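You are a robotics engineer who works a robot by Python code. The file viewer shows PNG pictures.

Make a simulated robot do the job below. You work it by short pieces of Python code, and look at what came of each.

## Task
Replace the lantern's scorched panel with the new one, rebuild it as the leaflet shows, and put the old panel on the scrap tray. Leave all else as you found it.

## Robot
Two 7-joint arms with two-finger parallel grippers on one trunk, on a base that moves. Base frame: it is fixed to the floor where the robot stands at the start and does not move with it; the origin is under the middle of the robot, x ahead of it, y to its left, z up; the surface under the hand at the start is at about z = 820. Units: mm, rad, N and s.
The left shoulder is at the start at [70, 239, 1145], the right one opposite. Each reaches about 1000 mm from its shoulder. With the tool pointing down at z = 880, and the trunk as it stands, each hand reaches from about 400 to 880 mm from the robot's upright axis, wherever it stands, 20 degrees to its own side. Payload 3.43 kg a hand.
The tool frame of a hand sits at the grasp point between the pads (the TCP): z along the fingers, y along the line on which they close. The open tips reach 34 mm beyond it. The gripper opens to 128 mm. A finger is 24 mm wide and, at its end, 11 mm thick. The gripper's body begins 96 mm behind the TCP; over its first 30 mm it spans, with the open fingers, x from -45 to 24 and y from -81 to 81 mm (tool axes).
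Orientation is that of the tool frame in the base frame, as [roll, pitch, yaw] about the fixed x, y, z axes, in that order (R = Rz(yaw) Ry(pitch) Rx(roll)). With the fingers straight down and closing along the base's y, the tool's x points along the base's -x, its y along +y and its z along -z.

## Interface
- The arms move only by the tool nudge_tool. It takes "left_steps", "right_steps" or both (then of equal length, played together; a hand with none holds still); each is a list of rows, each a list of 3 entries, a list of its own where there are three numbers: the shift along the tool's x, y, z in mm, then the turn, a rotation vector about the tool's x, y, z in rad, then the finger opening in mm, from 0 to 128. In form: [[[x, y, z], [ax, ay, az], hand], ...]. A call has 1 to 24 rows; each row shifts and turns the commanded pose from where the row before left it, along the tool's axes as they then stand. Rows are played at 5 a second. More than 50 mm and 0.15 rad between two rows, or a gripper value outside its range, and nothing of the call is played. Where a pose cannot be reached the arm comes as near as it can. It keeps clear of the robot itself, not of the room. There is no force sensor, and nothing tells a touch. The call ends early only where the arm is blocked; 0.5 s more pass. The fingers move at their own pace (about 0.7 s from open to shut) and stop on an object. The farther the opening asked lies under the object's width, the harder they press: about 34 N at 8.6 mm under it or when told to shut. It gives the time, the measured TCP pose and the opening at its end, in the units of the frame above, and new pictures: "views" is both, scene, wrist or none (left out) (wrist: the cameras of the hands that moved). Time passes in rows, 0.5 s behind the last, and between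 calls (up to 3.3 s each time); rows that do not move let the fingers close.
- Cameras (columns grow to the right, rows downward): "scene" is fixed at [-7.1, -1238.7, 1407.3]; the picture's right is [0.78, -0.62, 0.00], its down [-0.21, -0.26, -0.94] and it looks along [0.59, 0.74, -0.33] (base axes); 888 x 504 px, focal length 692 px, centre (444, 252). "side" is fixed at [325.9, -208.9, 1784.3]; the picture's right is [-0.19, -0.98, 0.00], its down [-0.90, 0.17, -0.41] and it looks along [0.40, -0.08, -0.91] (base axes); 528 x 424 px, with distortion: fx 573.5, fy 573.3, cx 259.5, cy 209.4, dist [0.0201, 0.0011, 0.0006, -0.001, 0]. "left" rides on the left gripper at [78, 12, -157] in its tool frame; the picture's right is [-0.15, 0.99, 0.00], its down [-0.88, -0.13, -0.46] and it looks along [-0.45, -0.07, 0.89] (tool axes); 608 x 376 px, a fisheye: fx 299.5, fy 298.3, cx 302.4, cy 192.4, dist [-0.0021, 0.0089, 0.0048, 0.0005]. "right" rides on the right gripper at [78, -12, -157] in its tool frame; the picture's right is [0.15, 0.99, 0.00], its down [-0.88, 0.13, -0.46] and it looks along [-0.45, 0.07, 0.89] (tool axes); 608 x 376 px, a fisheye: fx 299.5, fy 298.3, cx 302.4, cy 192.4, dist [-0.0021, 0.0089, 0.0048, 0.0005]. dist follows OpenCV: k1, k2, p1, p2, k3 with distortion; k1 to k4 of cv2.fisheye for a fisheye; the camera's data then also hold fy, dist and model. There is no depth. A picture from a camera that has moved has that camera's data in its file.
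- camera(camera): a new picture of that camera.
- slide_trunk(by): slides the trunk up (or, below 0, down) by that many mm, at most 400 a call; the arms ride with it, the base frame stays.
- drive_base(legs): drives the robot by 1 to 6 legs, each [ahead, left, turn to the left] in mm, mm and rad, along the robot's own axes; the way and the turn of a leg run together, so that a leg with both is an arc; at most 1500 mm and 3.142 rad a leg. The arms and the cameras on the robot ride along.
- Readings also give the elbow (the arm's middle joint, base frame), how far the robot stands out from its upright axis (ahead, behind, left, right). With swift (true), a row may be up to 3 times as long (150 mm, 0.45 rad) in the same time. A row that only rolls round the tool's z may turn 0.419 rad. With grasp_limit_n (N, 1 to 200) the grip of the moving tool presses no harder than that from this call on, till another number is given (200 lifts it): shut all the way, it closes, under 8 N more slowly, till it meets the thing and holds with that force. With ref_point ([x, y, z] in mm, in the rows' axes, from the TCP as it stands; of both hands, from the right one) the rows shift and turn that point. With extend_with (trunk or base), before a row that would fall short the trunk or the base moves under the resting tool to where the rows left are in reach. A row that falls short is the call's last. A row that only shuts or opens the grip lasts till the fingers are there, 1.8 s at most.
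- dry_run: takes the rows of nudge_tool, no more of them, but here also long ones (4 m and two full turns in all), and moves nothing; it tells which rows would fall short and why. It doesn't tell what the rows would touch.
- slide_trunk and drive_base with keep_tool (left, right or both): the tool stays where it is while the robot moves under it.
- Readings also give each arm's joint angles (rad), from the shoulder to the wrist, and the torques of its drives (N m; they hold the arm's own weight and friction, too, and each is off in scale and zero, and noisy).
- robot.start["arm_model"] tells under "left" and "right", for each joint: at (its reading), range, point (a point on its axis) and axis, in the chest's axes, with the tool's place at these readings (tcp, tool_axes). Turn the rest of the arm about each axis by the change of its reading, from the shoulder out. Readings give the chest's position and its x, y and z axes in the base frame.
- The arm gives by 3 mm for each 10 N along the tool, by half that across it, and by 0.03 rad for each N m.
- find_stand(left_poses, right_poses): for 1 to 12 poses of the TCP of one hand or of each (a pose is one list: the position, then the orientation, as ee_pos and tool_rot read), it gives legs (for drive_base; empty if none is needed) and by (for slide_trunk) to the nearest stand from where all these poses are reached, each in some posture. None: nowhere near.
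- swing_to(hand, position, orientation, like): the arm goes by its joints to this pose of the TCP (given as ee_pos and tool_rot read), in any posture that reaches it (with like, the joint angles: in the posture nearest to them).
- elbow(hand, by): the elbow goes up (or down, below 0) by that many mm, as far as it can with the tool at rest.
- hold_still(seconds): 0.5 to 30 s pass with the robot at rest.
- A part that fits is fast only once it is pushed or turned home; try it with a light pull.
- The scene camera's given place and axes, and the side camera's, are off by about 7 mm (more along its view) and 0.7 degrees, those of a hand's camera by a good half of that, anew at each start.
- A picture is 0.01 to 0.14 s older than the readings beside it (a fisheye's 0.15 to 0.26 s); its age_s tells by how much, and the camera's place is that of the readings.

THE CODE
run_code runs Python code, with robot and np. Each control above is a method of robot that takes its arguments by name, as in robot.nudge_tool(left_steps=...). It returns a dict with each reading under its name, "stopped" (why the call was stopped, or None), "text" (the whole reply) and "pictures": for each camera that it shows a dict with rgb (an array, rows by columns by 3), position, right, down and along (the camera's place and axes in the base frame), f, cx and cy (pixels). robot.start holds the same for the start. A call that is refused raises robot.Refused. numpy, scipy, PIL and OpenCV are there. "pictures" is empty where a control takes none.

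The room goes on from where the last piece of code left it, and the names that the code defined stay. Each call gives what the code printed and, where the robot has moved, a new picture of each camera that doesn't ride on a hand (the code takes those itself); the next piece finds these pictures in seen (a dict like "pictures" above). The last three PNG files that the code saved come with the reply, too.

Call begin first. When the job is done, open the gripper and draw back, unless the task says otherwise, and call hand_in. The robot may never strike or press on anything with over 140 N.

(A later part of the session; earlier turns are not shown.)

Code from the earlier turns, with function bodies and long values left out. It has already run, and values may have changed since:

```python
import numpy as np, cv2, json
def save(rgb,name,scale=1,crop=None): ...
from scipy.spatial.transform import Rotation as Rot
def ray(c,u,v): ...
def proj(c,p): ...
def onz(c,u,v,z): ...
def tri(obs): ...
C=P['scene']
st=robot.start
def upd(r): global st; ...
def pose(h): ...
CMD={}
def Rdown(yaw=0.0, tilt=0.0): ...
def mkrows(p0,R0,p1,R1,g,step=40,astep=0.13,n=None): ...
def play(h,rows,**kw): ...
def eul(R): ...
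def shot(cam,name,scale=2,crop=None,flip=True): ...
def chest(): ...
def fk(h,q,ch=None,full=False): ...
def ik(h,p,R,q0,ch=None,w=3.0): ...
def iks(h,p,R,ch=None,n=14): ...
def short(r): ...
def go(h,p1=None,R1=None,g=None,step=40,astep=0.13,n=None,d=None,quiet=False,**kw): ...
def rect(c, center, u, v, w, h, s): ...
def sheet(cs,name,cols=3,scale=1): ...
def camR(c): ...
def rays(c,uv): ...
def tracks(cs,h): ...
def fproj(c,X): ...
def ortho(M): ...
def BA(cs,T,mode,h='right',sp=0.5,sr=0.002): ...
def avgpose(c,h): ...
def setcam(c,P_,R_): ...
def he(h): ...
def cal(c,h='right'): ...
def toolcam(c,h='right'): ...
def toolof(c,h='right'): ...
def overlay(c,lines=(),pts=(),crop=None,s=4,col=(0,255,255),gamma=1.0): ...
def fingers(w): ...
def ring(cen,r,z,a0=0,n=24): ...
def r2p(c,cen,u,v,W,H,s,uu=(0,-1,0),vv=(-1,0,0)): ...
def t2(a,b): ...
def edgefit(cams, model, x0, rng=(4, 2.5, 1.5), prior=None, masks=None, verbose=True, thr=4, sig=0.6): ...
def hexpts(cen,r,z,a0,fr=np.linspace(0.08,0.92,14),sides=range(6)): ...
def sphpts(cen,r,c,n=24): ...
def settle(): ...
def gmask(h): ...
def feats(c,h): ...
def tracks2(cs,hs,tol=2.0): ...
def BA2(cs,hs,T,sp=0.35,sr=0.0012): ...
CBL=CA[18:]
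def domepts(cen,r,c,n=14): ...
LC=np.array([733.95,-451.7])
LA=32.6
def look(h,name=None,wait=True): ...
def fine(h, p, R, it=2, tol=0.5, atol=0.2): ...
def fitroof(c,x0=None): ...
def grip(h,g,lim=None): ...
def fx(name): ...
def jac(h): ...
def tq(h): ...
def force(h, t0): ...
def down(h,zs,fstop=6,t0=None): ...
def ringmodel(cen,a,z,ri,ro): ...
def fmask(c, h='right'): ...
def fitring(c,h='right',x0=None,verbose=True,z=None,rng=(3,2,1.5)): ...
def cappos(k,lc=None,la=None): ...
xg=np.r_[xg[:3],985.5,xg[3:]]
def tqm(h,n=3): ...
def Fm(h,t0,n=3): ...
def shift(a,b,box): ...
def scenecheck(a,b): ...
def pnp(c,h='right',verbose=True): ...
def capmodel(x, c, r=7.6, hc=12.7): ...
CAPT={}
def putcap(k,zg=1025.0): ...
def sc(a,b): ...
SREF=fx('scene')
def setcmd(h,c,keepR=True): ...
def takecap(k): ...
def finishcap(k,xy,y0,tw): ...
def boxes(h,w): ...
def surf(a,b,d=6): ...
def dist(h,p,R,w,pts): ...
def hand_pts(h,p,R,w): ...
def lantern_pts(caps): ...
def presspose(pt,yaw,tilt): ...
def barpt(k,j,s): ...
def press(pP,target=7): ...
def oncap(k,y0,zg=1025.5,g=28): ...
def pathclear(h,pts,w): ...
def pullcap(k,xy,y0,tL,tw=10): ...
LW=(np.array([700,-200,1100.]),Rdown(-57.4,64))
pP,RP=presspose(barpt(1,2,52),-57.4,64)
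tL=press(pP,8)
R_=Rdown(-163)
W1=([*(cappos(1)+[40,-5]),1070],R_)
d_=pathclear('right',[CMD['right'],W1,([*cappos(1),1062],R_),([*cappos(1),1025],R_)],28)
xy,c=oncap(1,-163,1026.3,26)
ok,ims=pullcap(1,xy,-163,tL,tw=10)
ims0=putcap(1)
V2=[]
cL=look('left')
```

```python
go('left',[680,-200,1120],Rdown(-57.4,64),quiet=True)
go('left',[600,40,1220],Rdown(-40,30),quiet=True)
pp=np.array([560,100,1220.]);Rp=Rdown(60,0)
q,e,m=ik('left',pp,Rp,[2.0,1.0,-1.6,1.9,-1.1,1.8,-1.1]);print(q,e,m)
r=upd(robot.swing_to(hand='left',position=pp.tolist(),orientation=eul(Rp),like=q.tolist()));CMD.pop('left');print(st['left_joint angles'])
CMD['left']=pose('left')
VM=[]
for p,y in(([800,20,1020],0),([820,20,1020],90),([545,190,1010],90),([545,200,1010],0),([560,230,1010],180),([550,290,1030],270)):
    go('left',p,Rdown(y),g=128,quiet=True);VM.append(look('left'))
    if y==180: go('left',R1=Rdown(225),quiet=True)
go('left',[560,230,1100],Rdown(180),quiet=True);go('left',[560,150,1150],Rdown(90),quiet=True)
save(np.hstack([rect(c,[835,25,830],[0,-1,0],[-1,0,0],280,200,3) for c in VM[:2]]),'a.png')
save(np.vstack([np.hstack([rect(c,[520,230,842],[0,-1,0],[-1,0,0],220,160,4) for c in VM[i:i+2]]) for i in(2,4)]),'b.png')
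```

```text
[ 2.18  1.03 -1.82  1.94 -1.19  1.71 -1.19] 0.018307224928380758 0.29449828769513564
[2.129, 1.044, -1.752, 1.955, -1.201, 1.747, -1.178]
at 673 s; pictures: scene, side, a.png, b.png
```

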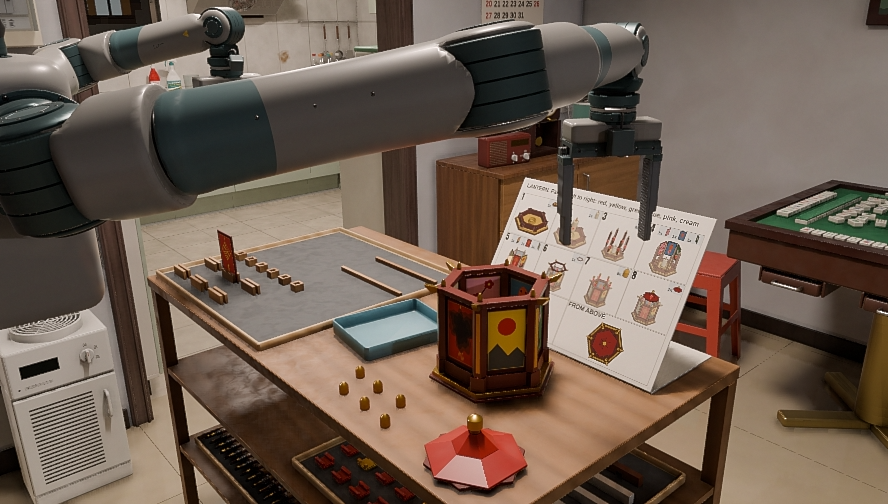

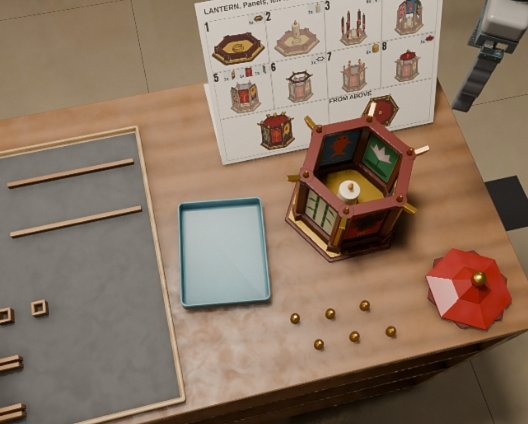

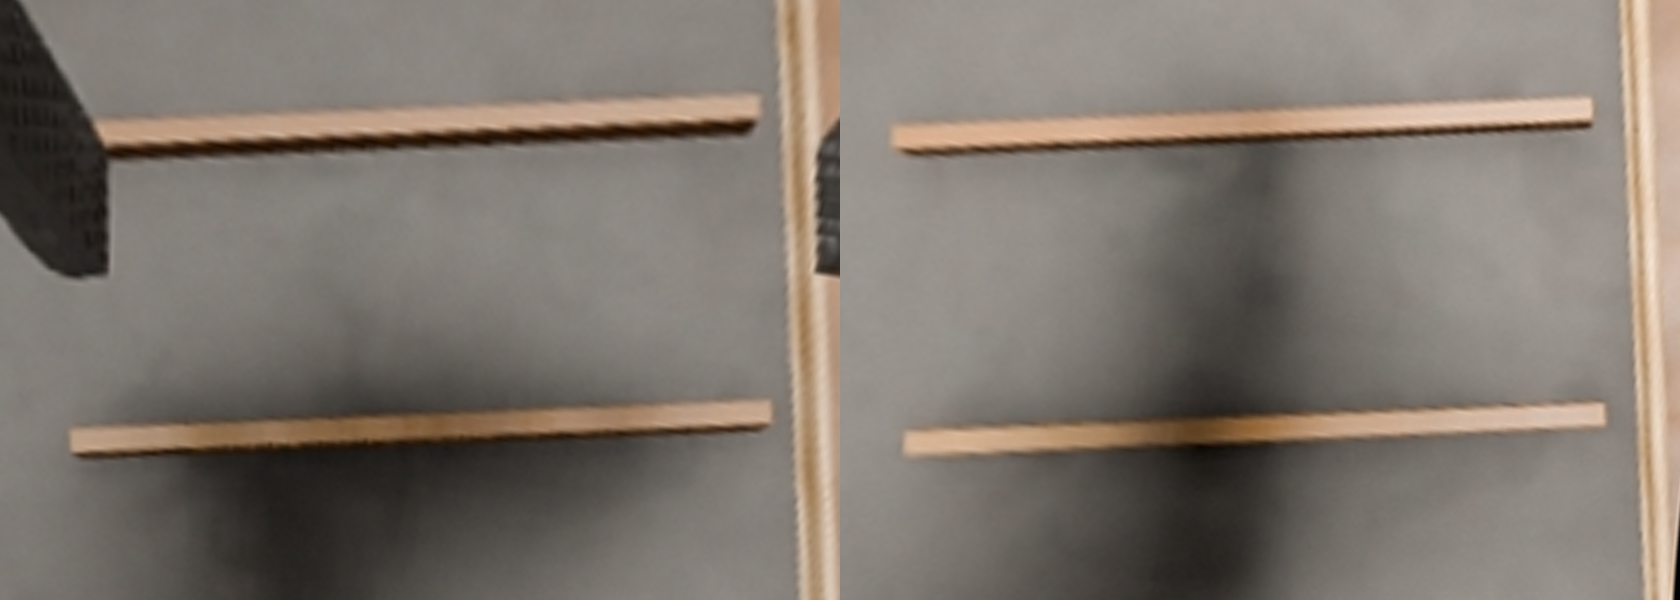

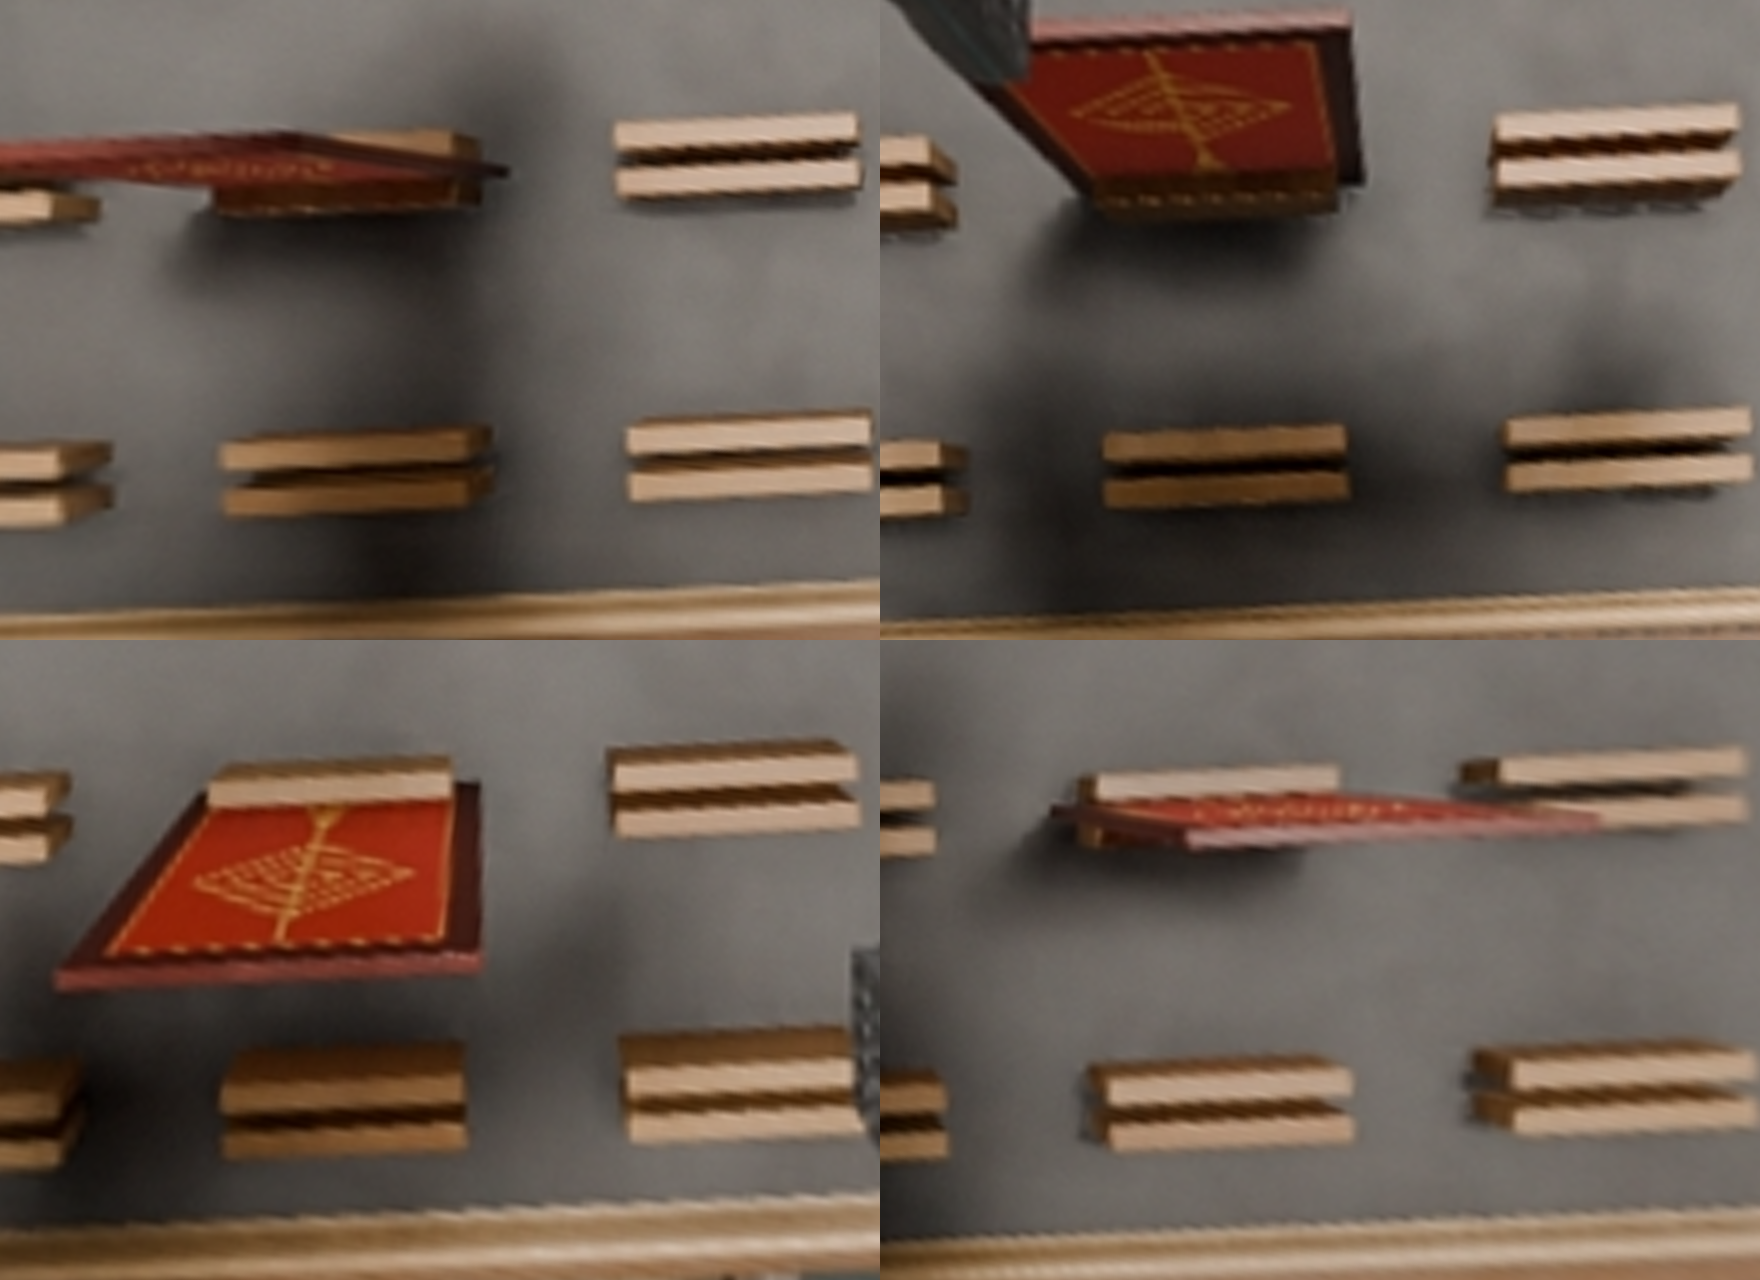

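```python
LC=np.array([733.95,-451.65]);LA=32.7
h='right';RR=Rdown(LA-60)
go(h,[*LC,1075],RR,g=92,quiet=True)
go(h,[*LC,1035],quiet=True,step=15)
c=pnp(look(h));x=fitring(c);setcmd(h,c)
go(h,[*LC,1005],quiet=True,step=8)
c=pnp(look(h));x=fitring(c);t0=tqm(h)
SREF=fx('scene')
for g in(100,104,108,112,116):
    grip(h,g,25)
    if st['right_gripper_width']<g-3: break
c1=pnp(look(h,'ring_grip'));fitring(c1);print(Fm(h,t0));sc(SREF,fx('scene'))
save(overlay(c1,crop=(130,0,480,270),s=4),'a.png')
```

```text
pnp n 29 med 0.35 corr [ 0.29 -0.61 -0.19  0.33 -0.02  0.01] sd [0.38 0.29 0.39] tool [ 732.46 -450.   1033.93]
fit [ 733.6  -451.65   32.49] n 104 med 0.35 sd [0.09 0.11 0.27]
pnp n 19 med 0.5 corr [-0.06 -0.08  0.03  0.47 -0.24 -0.61] sd [0.41 0.37 0.45] tool [ 734.39 -452.26 1005.34]
fit [ 734.1  -451.42   32.65] n 80 med 0.37 sd [0.1  0.12 0.3 ]
grip right 100.0 [ 735.2 -452.3 1005. ]
grip right 103.9 [ 733.6 -452.3 1006.3]
grip right 106.7 [ 734.9 -451.9 1006.3]
grip right 107.6 [ 734.9 -451.8 1006.2]
pnp n 15 med 0.49 corr [-0.08 -0.06 -0.1  -0.87 -0.11  0.34] sd [0.42 0.43 0.48] tool [ 735.1  -451.86 1005.96]
fit [ 734.62 -451.67   32.72] n 75 med 0.35 sd [0.1  0.15 0.33]
[0.1 0.2 0.3]
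   scene {'sun': [0.0, 0.0], 'base': [-0.0, 0.0], 'red': [0.0, -0.0], 'hookR': [0.1, 0.0], 'hookL': [0.1, -0.0], 'hookFar': [0.2, -0.0], 'hookFL': [0.3, 0.1]}
at 693 s; pictures: scene, side, a.png
```

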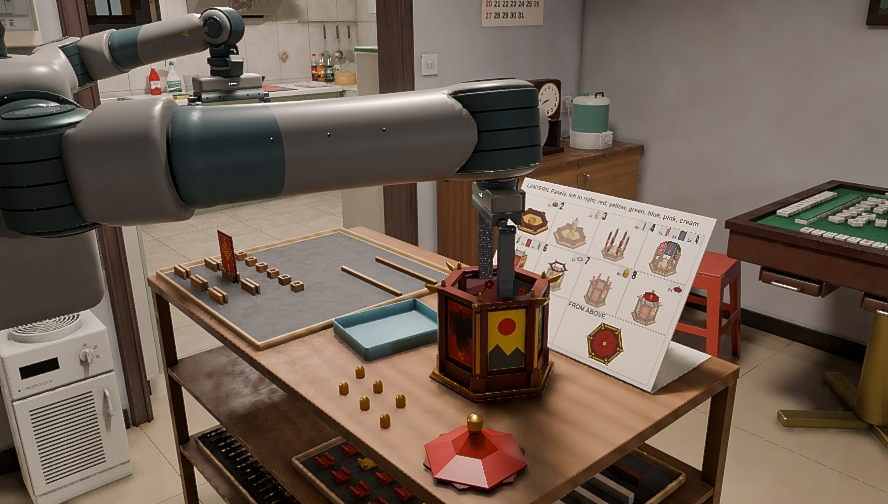

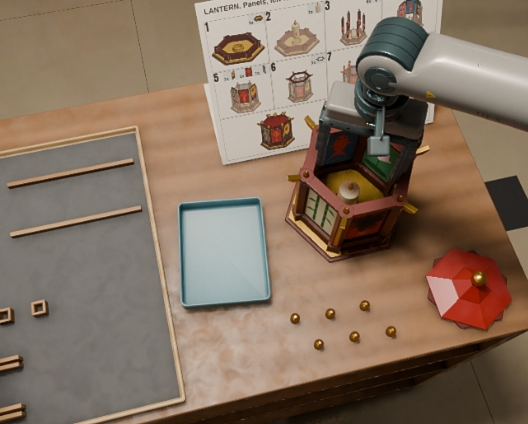

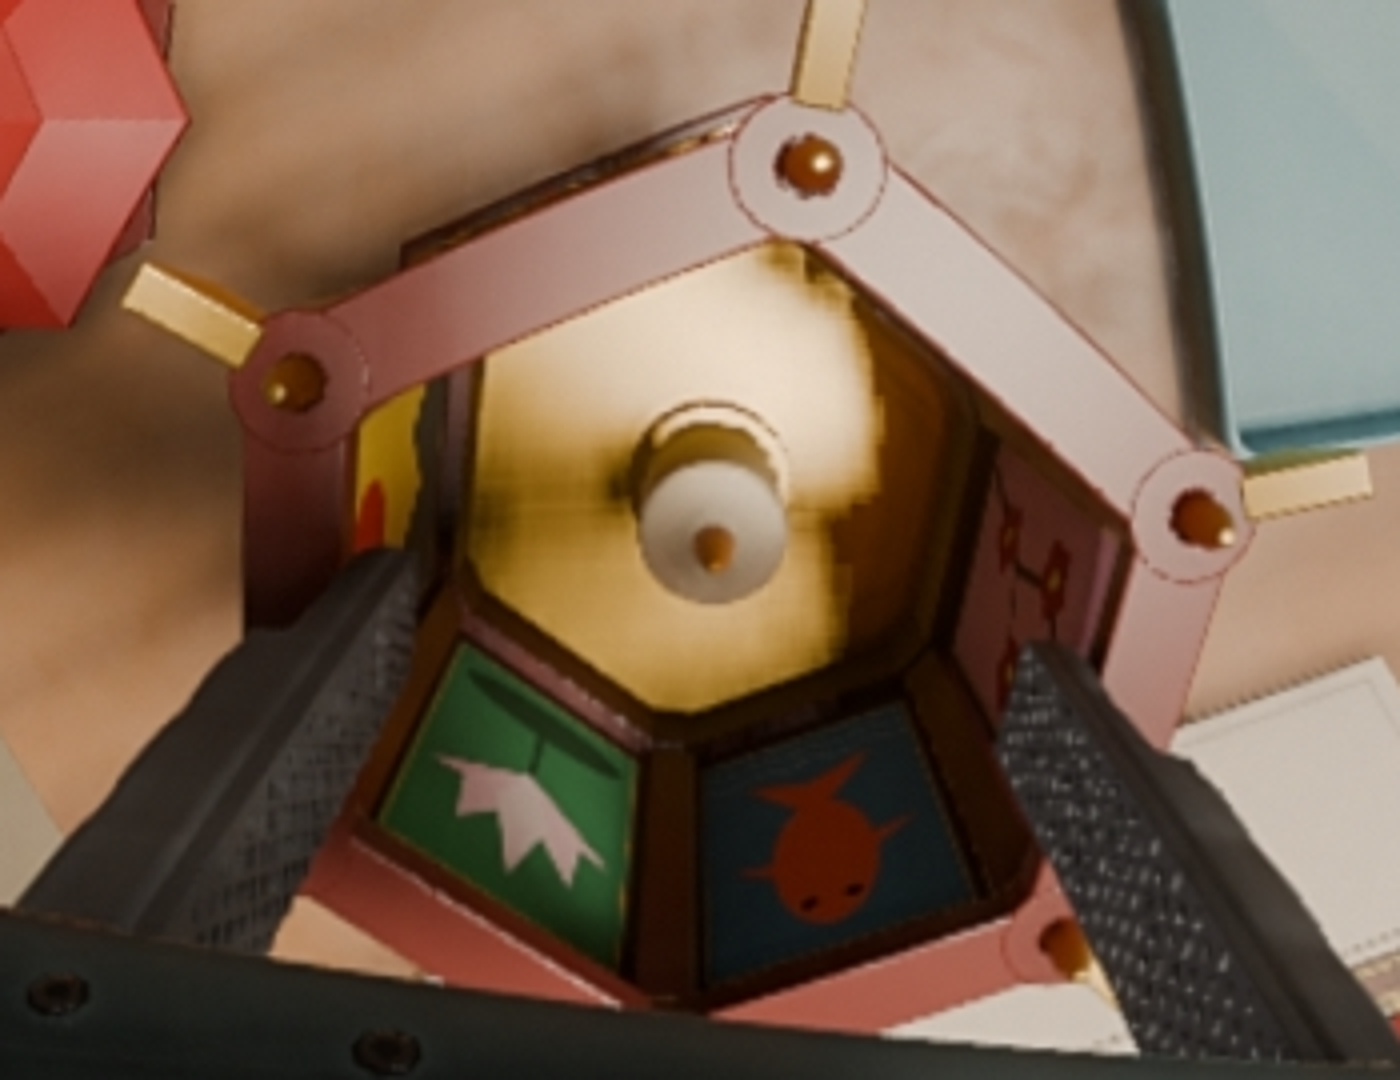

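```python
grip(h,115,25)
c1=pnp(look(h,'ring_grip'))
def ringhand(a,b): return [shift(a,b,bx) for bx in((250,30,300,70),(365,55,405,100),(165,62,195,95),(440,110,475,135))]
for dz in(2,4.5):
    go(h,[*LC,1005+dz],n=3);c2=look(h);print(Fm(h,t0,2),ringhand(c1,c2));sc(SREF,fx('scene'))
save(overlay(c2,crop=(130,0,480,270),s=3),'a.png')
save(np.hstack([overlay(x,crop=(415,245,575,410),s=5,gamma=0.7) for x in(SREF,fx('scene'))]),'b.png')
```

```text
grip right 109.0 [ 734.8 -451.7 1006.2]
pnp n 22 med 0.56 corr [-0.21 -0.35 -0.43 -0.92  0.32 -0.08] sd [0.38 0.34 0.44] tool [ 734.86 -452.06 1005.51]
right at [ 735.3 -452.  1006.7] err [ 1.35 -0.35 -0.3 ] rot err(deg) [-0.13  0.32 -0.18] w 109.0
[ 0.4 -0.1  0.5] [array([-0.99,  0.52,  1.  ]), array([0.27, 0.19, 1.  ]), array([ 0.04, -0.01,  1.  ]), array([ 0.09, -0.  ,  1.  ])]
   scene {'sun': [0.1, 0.2], 'base': [0.0, 0.0], 'red': [0.0, -0.0], 'hookR': [0.1, -0.6], 'hookL': [0.5, -0.2], 'hookFar': [0.2, -0.4], 'hookFL': [0.7, 0.1]}
right at [ 734.8 -452.2 1010.1] err [ 0.85 -0.55  0.6 ] rot err(deg) [-0.13  0.32 -0.18] w 109.0
[ 0.7 -0.1  0.9] [array([-0.7 ,  0.38,  1.  ]), array([-0.26, -0.25,  1.  ]), array([0.05, 0.02, 1.  ]), array([-0.07, -0.  ,  0.99])]
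   scene {'sun': [0.1, 0.0], 'base': [0.0, 0.0], 'red': [0.0, -0.0], 'hookR': [0.2, -2.3], 'hookL': [0.8, -1.0], 'hookFar': [0.1, -1.9], 'hookFL': [0.6, -0.9]}
at 706 s; pictures: scene, side, a.png, b.png
```

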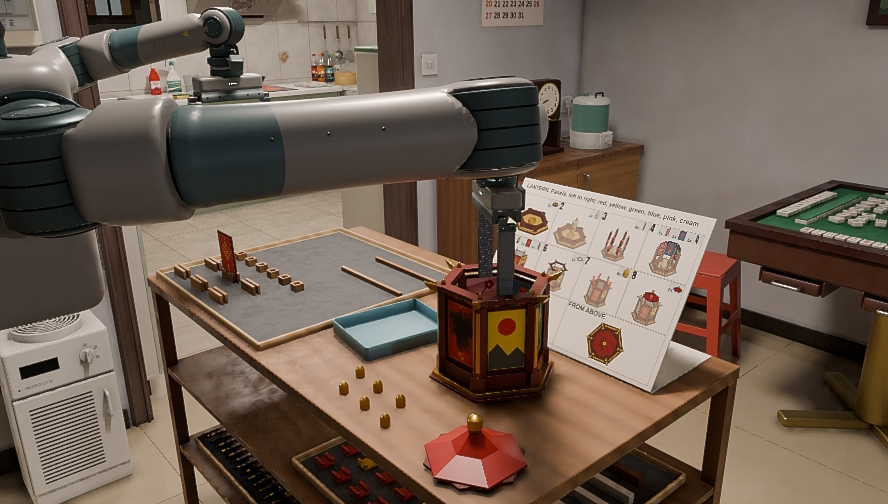

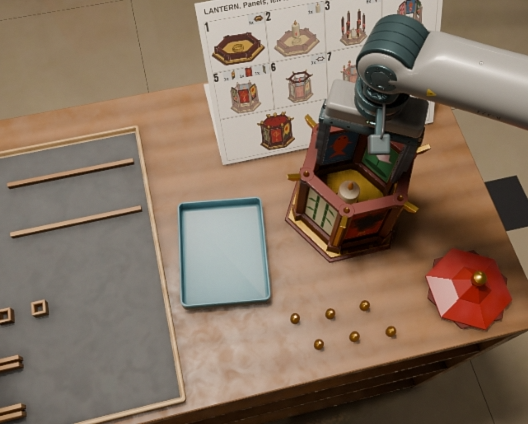

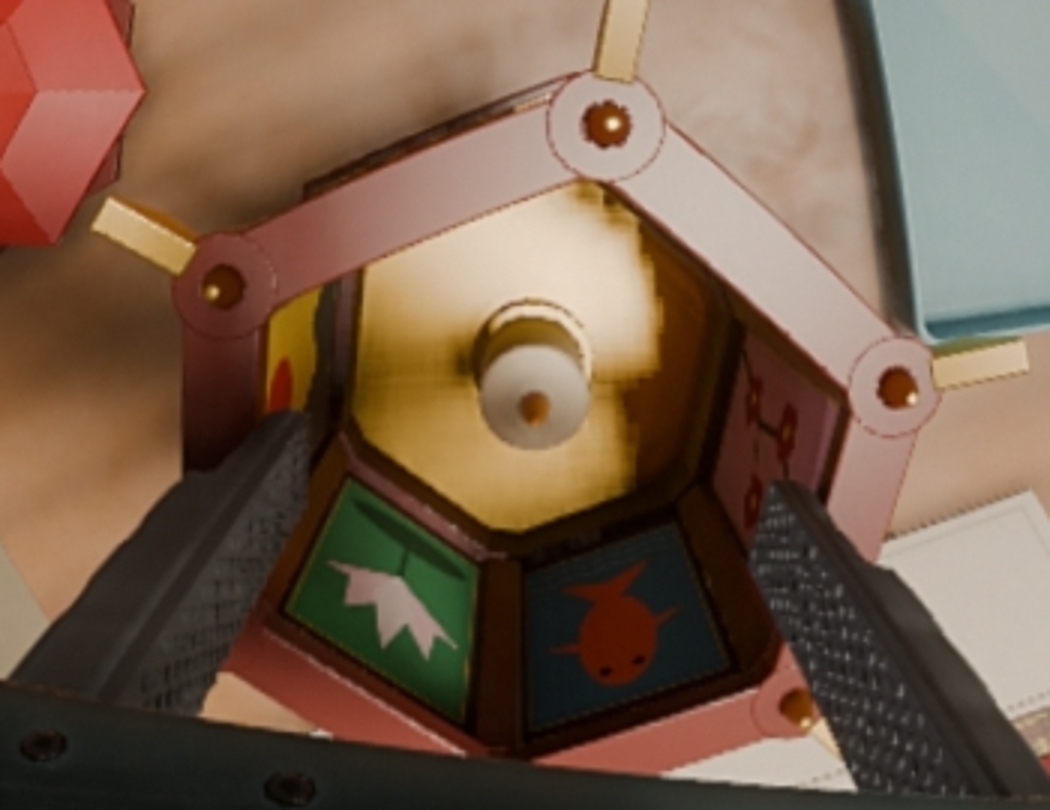

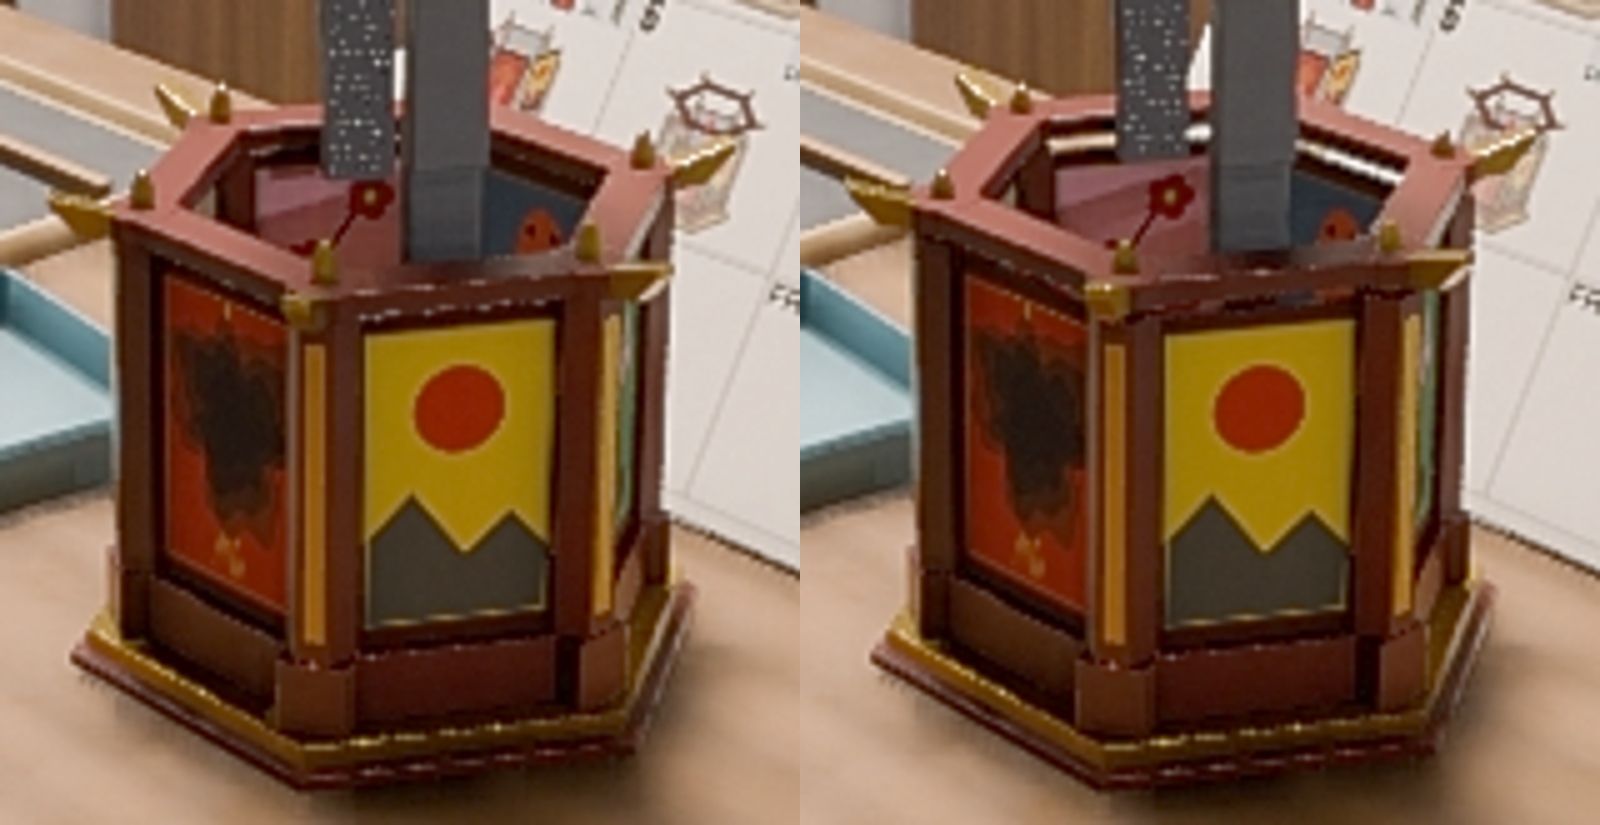

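```python
SB={'sun':(490,312,525,342),'base':(432,378,545,402),'red':(448,310,472,362),'post3':(472,330,485,378),'post4':(532,335,543,374),'post2':(434,345,447,375)}
for dz in(8,12,17,23,30):
    go(h,[*LC,1005+dz],n=3);o=sc(SREF,fx('scene'))
    if min(o['sun'][1],o['red'][1])<-0.8: raise RuntimeError('frame follows')
go(h,[*LC,1075],step=10)
c2=look(h,'ring_air');print(ringhand(c1,c2))
save(overlay(c2,crop=(130,0,480,270),s=3),'a.png')
save(np.hstack([overlay(x,crop=(415,215,575,410),s=5,gamma=0.7) for x in(SREF,fx('scene'))]),'b.png')
```

```text
right at [ 733.5 -452.  1012.4] err [-0.45 -0.35 -0.6 ] rot err(deg) [-0.13  0.32 -0.18] w 109.0
   scene {'sun': [0.0, 0.0], 'base': [0.0, 0.0], 'red': [0.0, 0.0], 'post3': [-0.0, 0.1], 'post4': [0.0, 0.0], 'post2': [-0.0, 0.0]}
right at [ 733.7 -452.6 1019.5] err [-0.25 -0.95  2.5 ] rot err(deg) [-0.26  0.33 -0.12] w 109.0
   scene {'sun': [0.1, 0.1], 'base': [0.0, 0.0], 'red': [0.0, -0.0], 'post3': [0.1, 0.0], 'post4': [0.0, 0.0], 'post2': [0.0, 0.0]}
right at [ 734.2 -452.4 1022. ] err [ 0.25 -0.75  0.  ] rot err(deg) [-0.36  0.38 -0.35] w 109.0
   scene {'sun': [0.0, 0.0], 'base': [0.1, 0.0], 'red': [0.1, 0.0], 'post3': [0.0, 0.0], 'post4': [-0.0, 0.0], 'post2': [0.1, -0.1]}
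right at [ 734.7 -453.4 1026.8] err [ 0.75 -1.75 -1.2 ] rot err(deg) [-0.26  0.33 -0.12] w 109.0
   scene {'sun': [0.0, 0.0], 'base': [0.1, 0.0], 'red': [0.1, 0.0], 'post3': [0.0, 0.1], 'post4': [0.0, -0.0], 'post2': [0.0, -0.0]}
right at [ 734.3 -454.  1034.3] err [ 0.35 -2.35 -0.7 ] rot err(deg) [-0.13  0.32 -0.24] w 109.0
   scene {'sun': [0.0, 0.0], 'base': [0.1, 0.0], 'red': [0.0, 0.0], 'post3': [0.0, 0.1], 'post4': [0.0, -0.0], 'post2': [0.0, -0.0]}
right at [ 733.9 -452.9 1075.2] err [-0.05 -1.25  0.2 ] rot err(deg) [-0.13  0.32 -0.24] w 109.0
[array([-17.84,   8.08,   0.94]), array([-5.61, -4.94,  0.99]), array([0.4 , 0.07, 0.96]), array([0.25, 0.34, 0.84])]
at 718 s; pictures: scene, side, a.png, b.png
```

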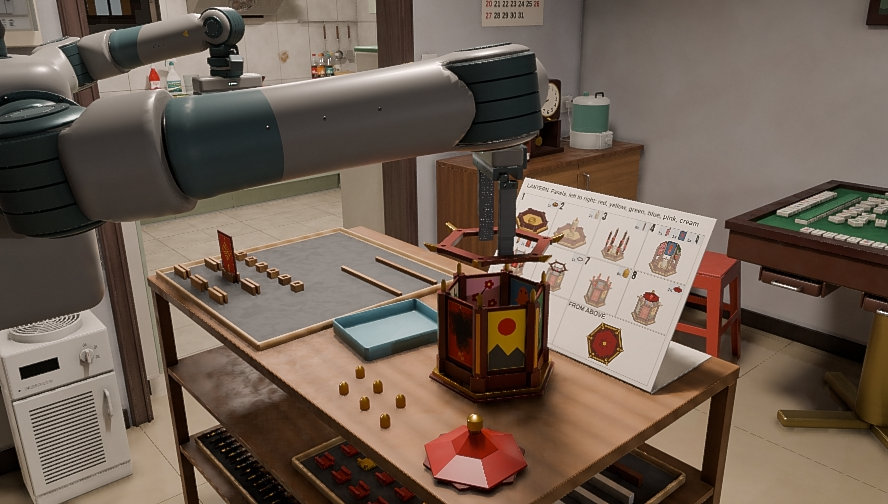

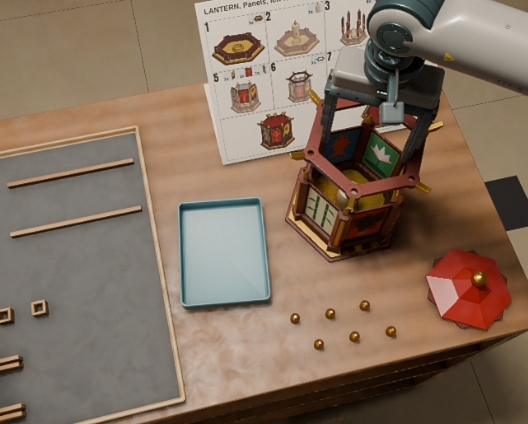

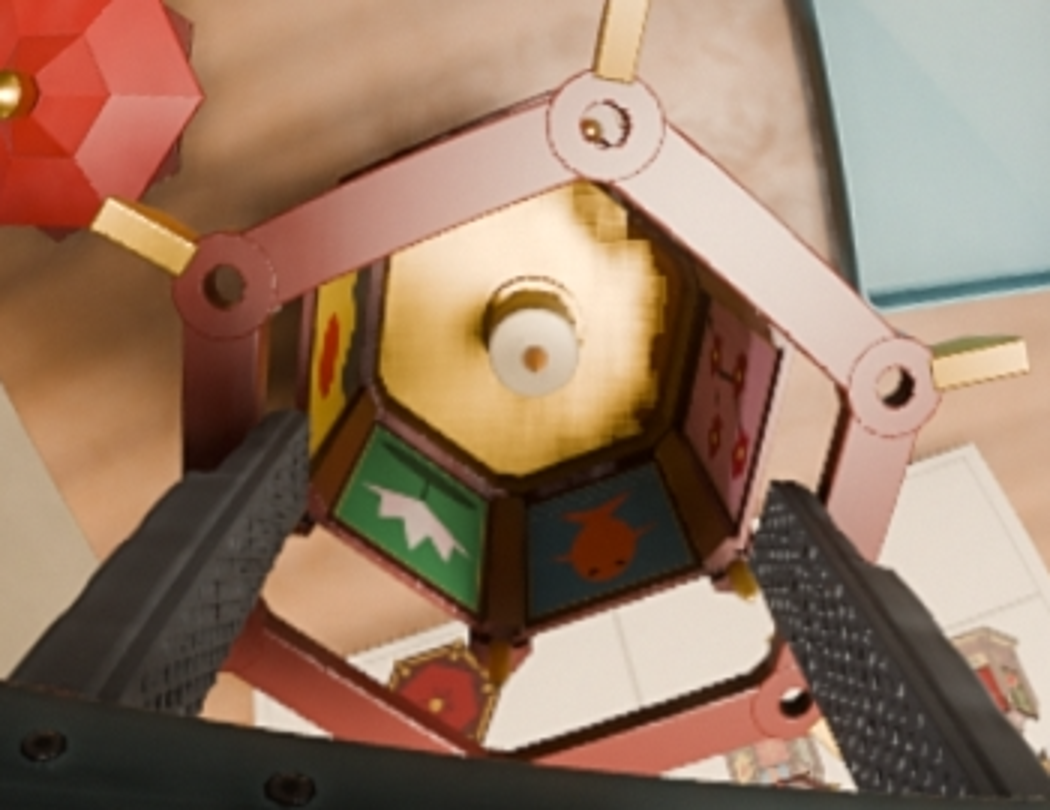

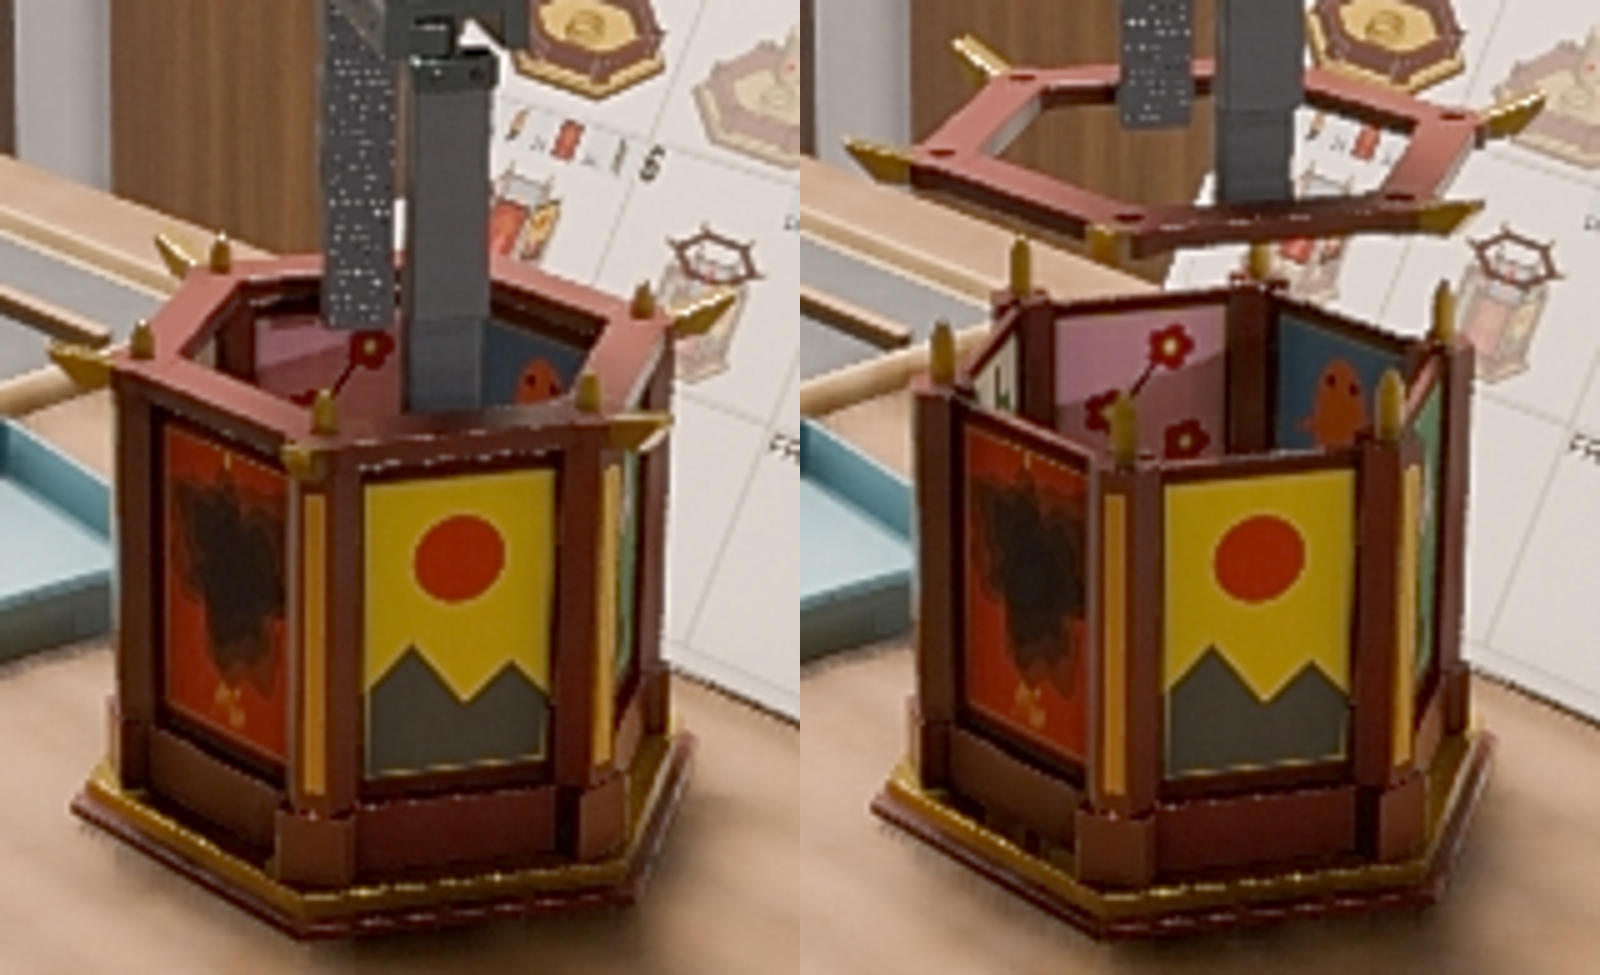

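```python
print('door foot',onz(C,145,422,0),'appliance',onz(C,130,470,0),onz(C,20,500,0))
print(st['stands out'],st['left_elbow'],st['robot x, y, heading'])
cp,cR=chest()
for b in([75,60],[60,100],[50,120]):
    o=ik('right',np.array([825,5,851.]),Rdown(2.4),st['right_joint angles'],(cp+[b[0]-50,b[1]+250,0],cR));print(b,o)
c=CBL[3];print('base front',[onz(c,u,v,z) for z in(200,260) for u,v in((447,55),(449,150))],'table edge',onz(c,447,100,820))
save(c['rgb'],'a.png',2)
```

```text
door foot [ 482.56 1107.81    0.  ] appliance [361.86 854.28   0.  ] [ 59.78 910.2    0.  ]
[740.0, 299.0, 698.0, 523.0] [309.1, 370.3, 1315.0] [49.7, -249.7, -0.0]
[75, 60] (array([ 1.36,  0.12, -1.69,  0.86, -1.64,  1.32, -2.42]), np.float64(0.031879438370683605), np.float64(0.5187048580687231))
[60, 100] (array([ 1.36,  0.16, -1.68,  0.81, -1.63,  1.32, -2.51]), np.float64(0.03661012363127132), np.float64(0.49320399975762585))
[50, 120] (array([ 1.36,  0.17, -1.67,  0.76, -1.62,  1.32, -2.57]), np.float64(0.0435674527865912), np.float64(0.43264517971851246))
base front [array([ 141.85, -472.9 ,  200.  ]), array([134.94, -90.19, 200.  ]), array([ 171.62, -475.58,  260.  ]), array([ 165.1 , -114.34,  260.  ])] table edge [ 452.1  -427.15  820.  ]
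at 718 s; pictures: a.png
```

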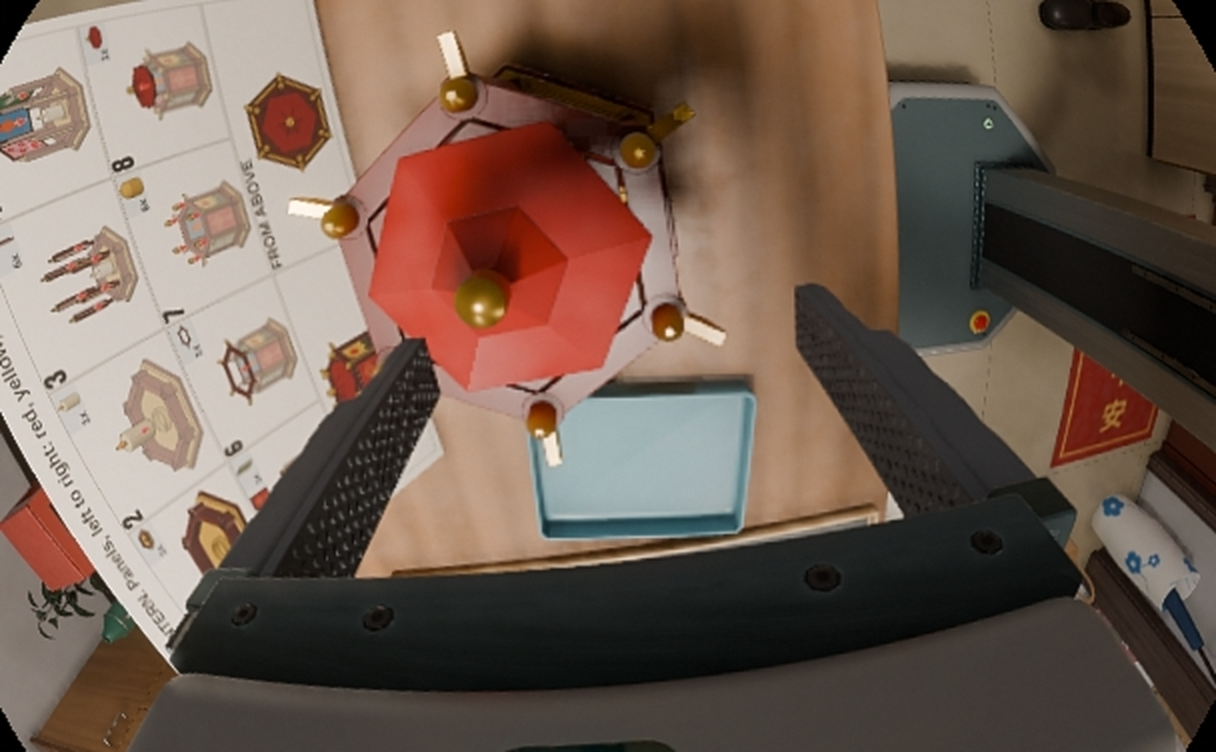

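```python
go('right',[720,-420,1085],Rdown(2.4),quiet=True,step=25)
r=upd(robot.drive_base(legs=[[15,320,0]]));print(st['robot x, y, heading'],r['stopped']);CMD['right']=pose('right');CMD['left']=pose('left')
RL=np.array([828,8.]);RLR=Rdown(2.4)
go('right',[*RL,950],RLR,quiet=True,step=25)
go('right',[*RL,872],RLR,quiet=True,step=20)
c=fine('right',[*RL,868],RLR,it=1,tol=1)
def fitring6(c,x0,h='right',rng=(3,2,1.5),verbose=True):
    # ring pose in the frame of camera data c: x,y,z,yaw,rx,ry
    def mod(x,c):
        Pt,Tn=ringmodel([0,0],x[3],0,xg[4],xg[5]);R=Rot.from_rotvec(np.radians([x[4],x[5],0])).as_matrix()
        return Pt@R.T+x[:3],Tn@R.T
    return edgefit([c],mod,x0,masks=fmask(c,h),rng=rng,verbose=verbose)
p,R=toolof(c);fitring6(c,[p[0],p[1],p[2]-20,2.4,0,0])
save(overlay(c,s=2),'a.png')
```

```text
[64.0, 72.1, 0.003] None
  fine right err [-0.67 -0.54  2.79] [0.03 0.08 0.08]
  fine right err [0.84 0.91 0.26] [0.03 0.03 0.02]
fit [827.88   8.91 847.92   2.58  -0.04  -0.21] n 68 med 0.23 sd [0.1  0.15 0.42 0.32 0.33 0.52]
at 730 s; pictures: scene, side, a.png
```

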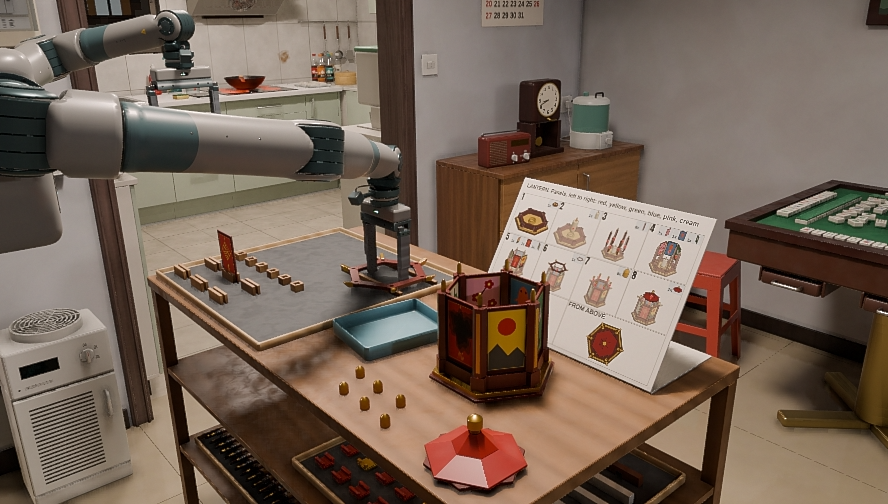

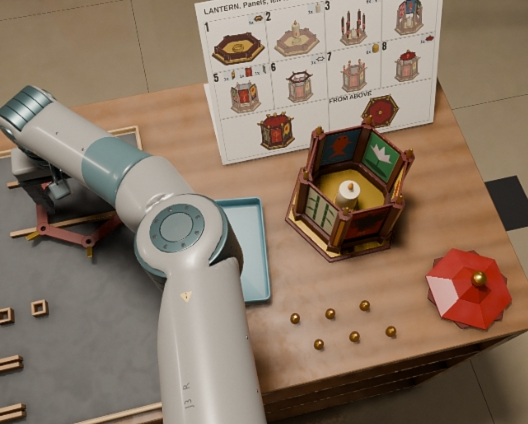

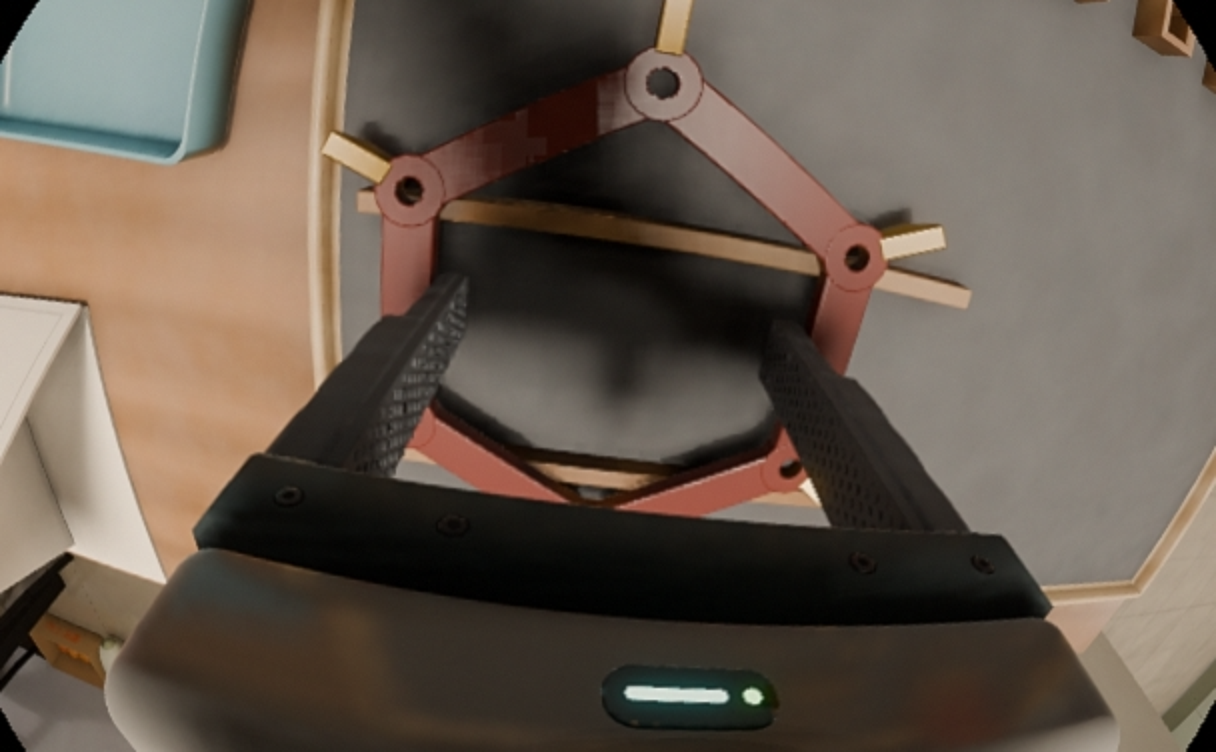

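```python
RL=np.array([831,14.]);go(h,[*RL,867],quiet=True,step=4)
t0=tqm(h)
for z in np.arange(865,853,-1.5):
    go(h,[*RL,z],quiet=True,step=1.5);F=Fm(h,t0,2);print('  z',z,pose(h)[0],F)
    if F[2]<-3: break
cA=look(h);print(toolof(cA)[0]);RINGZ=toolof(cA)[0][2]
go(h,d=[0,0,1],quiet=True)
grip(h,92)
cB=look(h);p,R=toolof(cB);RINGT=fitring6(cB,[p[0],p[1],RINGZ-20,2.4,0,0])
go(h,d=[0,0,40],quiet=True,step=10)
c=look(h);fitring6(c,RINGT);save(overlay(c,s=2),'a.png')
go(h,[760,0,1120],quiet=True)
```

```text
z 865.0 [831.3  13.6 866. ] [ 0.7 -0.2 -2.4]
  z 863.5 [831.2  13.6 866. ] [-0.6 -0.7 -5.4]
[831.63  14.01 865.35]
grip right 91.5 [831.3  14.7 864.5]
fit [832.07  14.07 845.28   2.82   0.1    1.2 ] n 73 med 0.3 sd [0.12 0.19 0.28 0.27 0.35 0.41]
fit [830.46  14.01 844.37   2.55  -0.14  -1.16] n 113 med 0.36 sd [0.14 0.2  0.36 0.31 0.45 0.39]
at 745 s; pictures: scene, side, a.png
```

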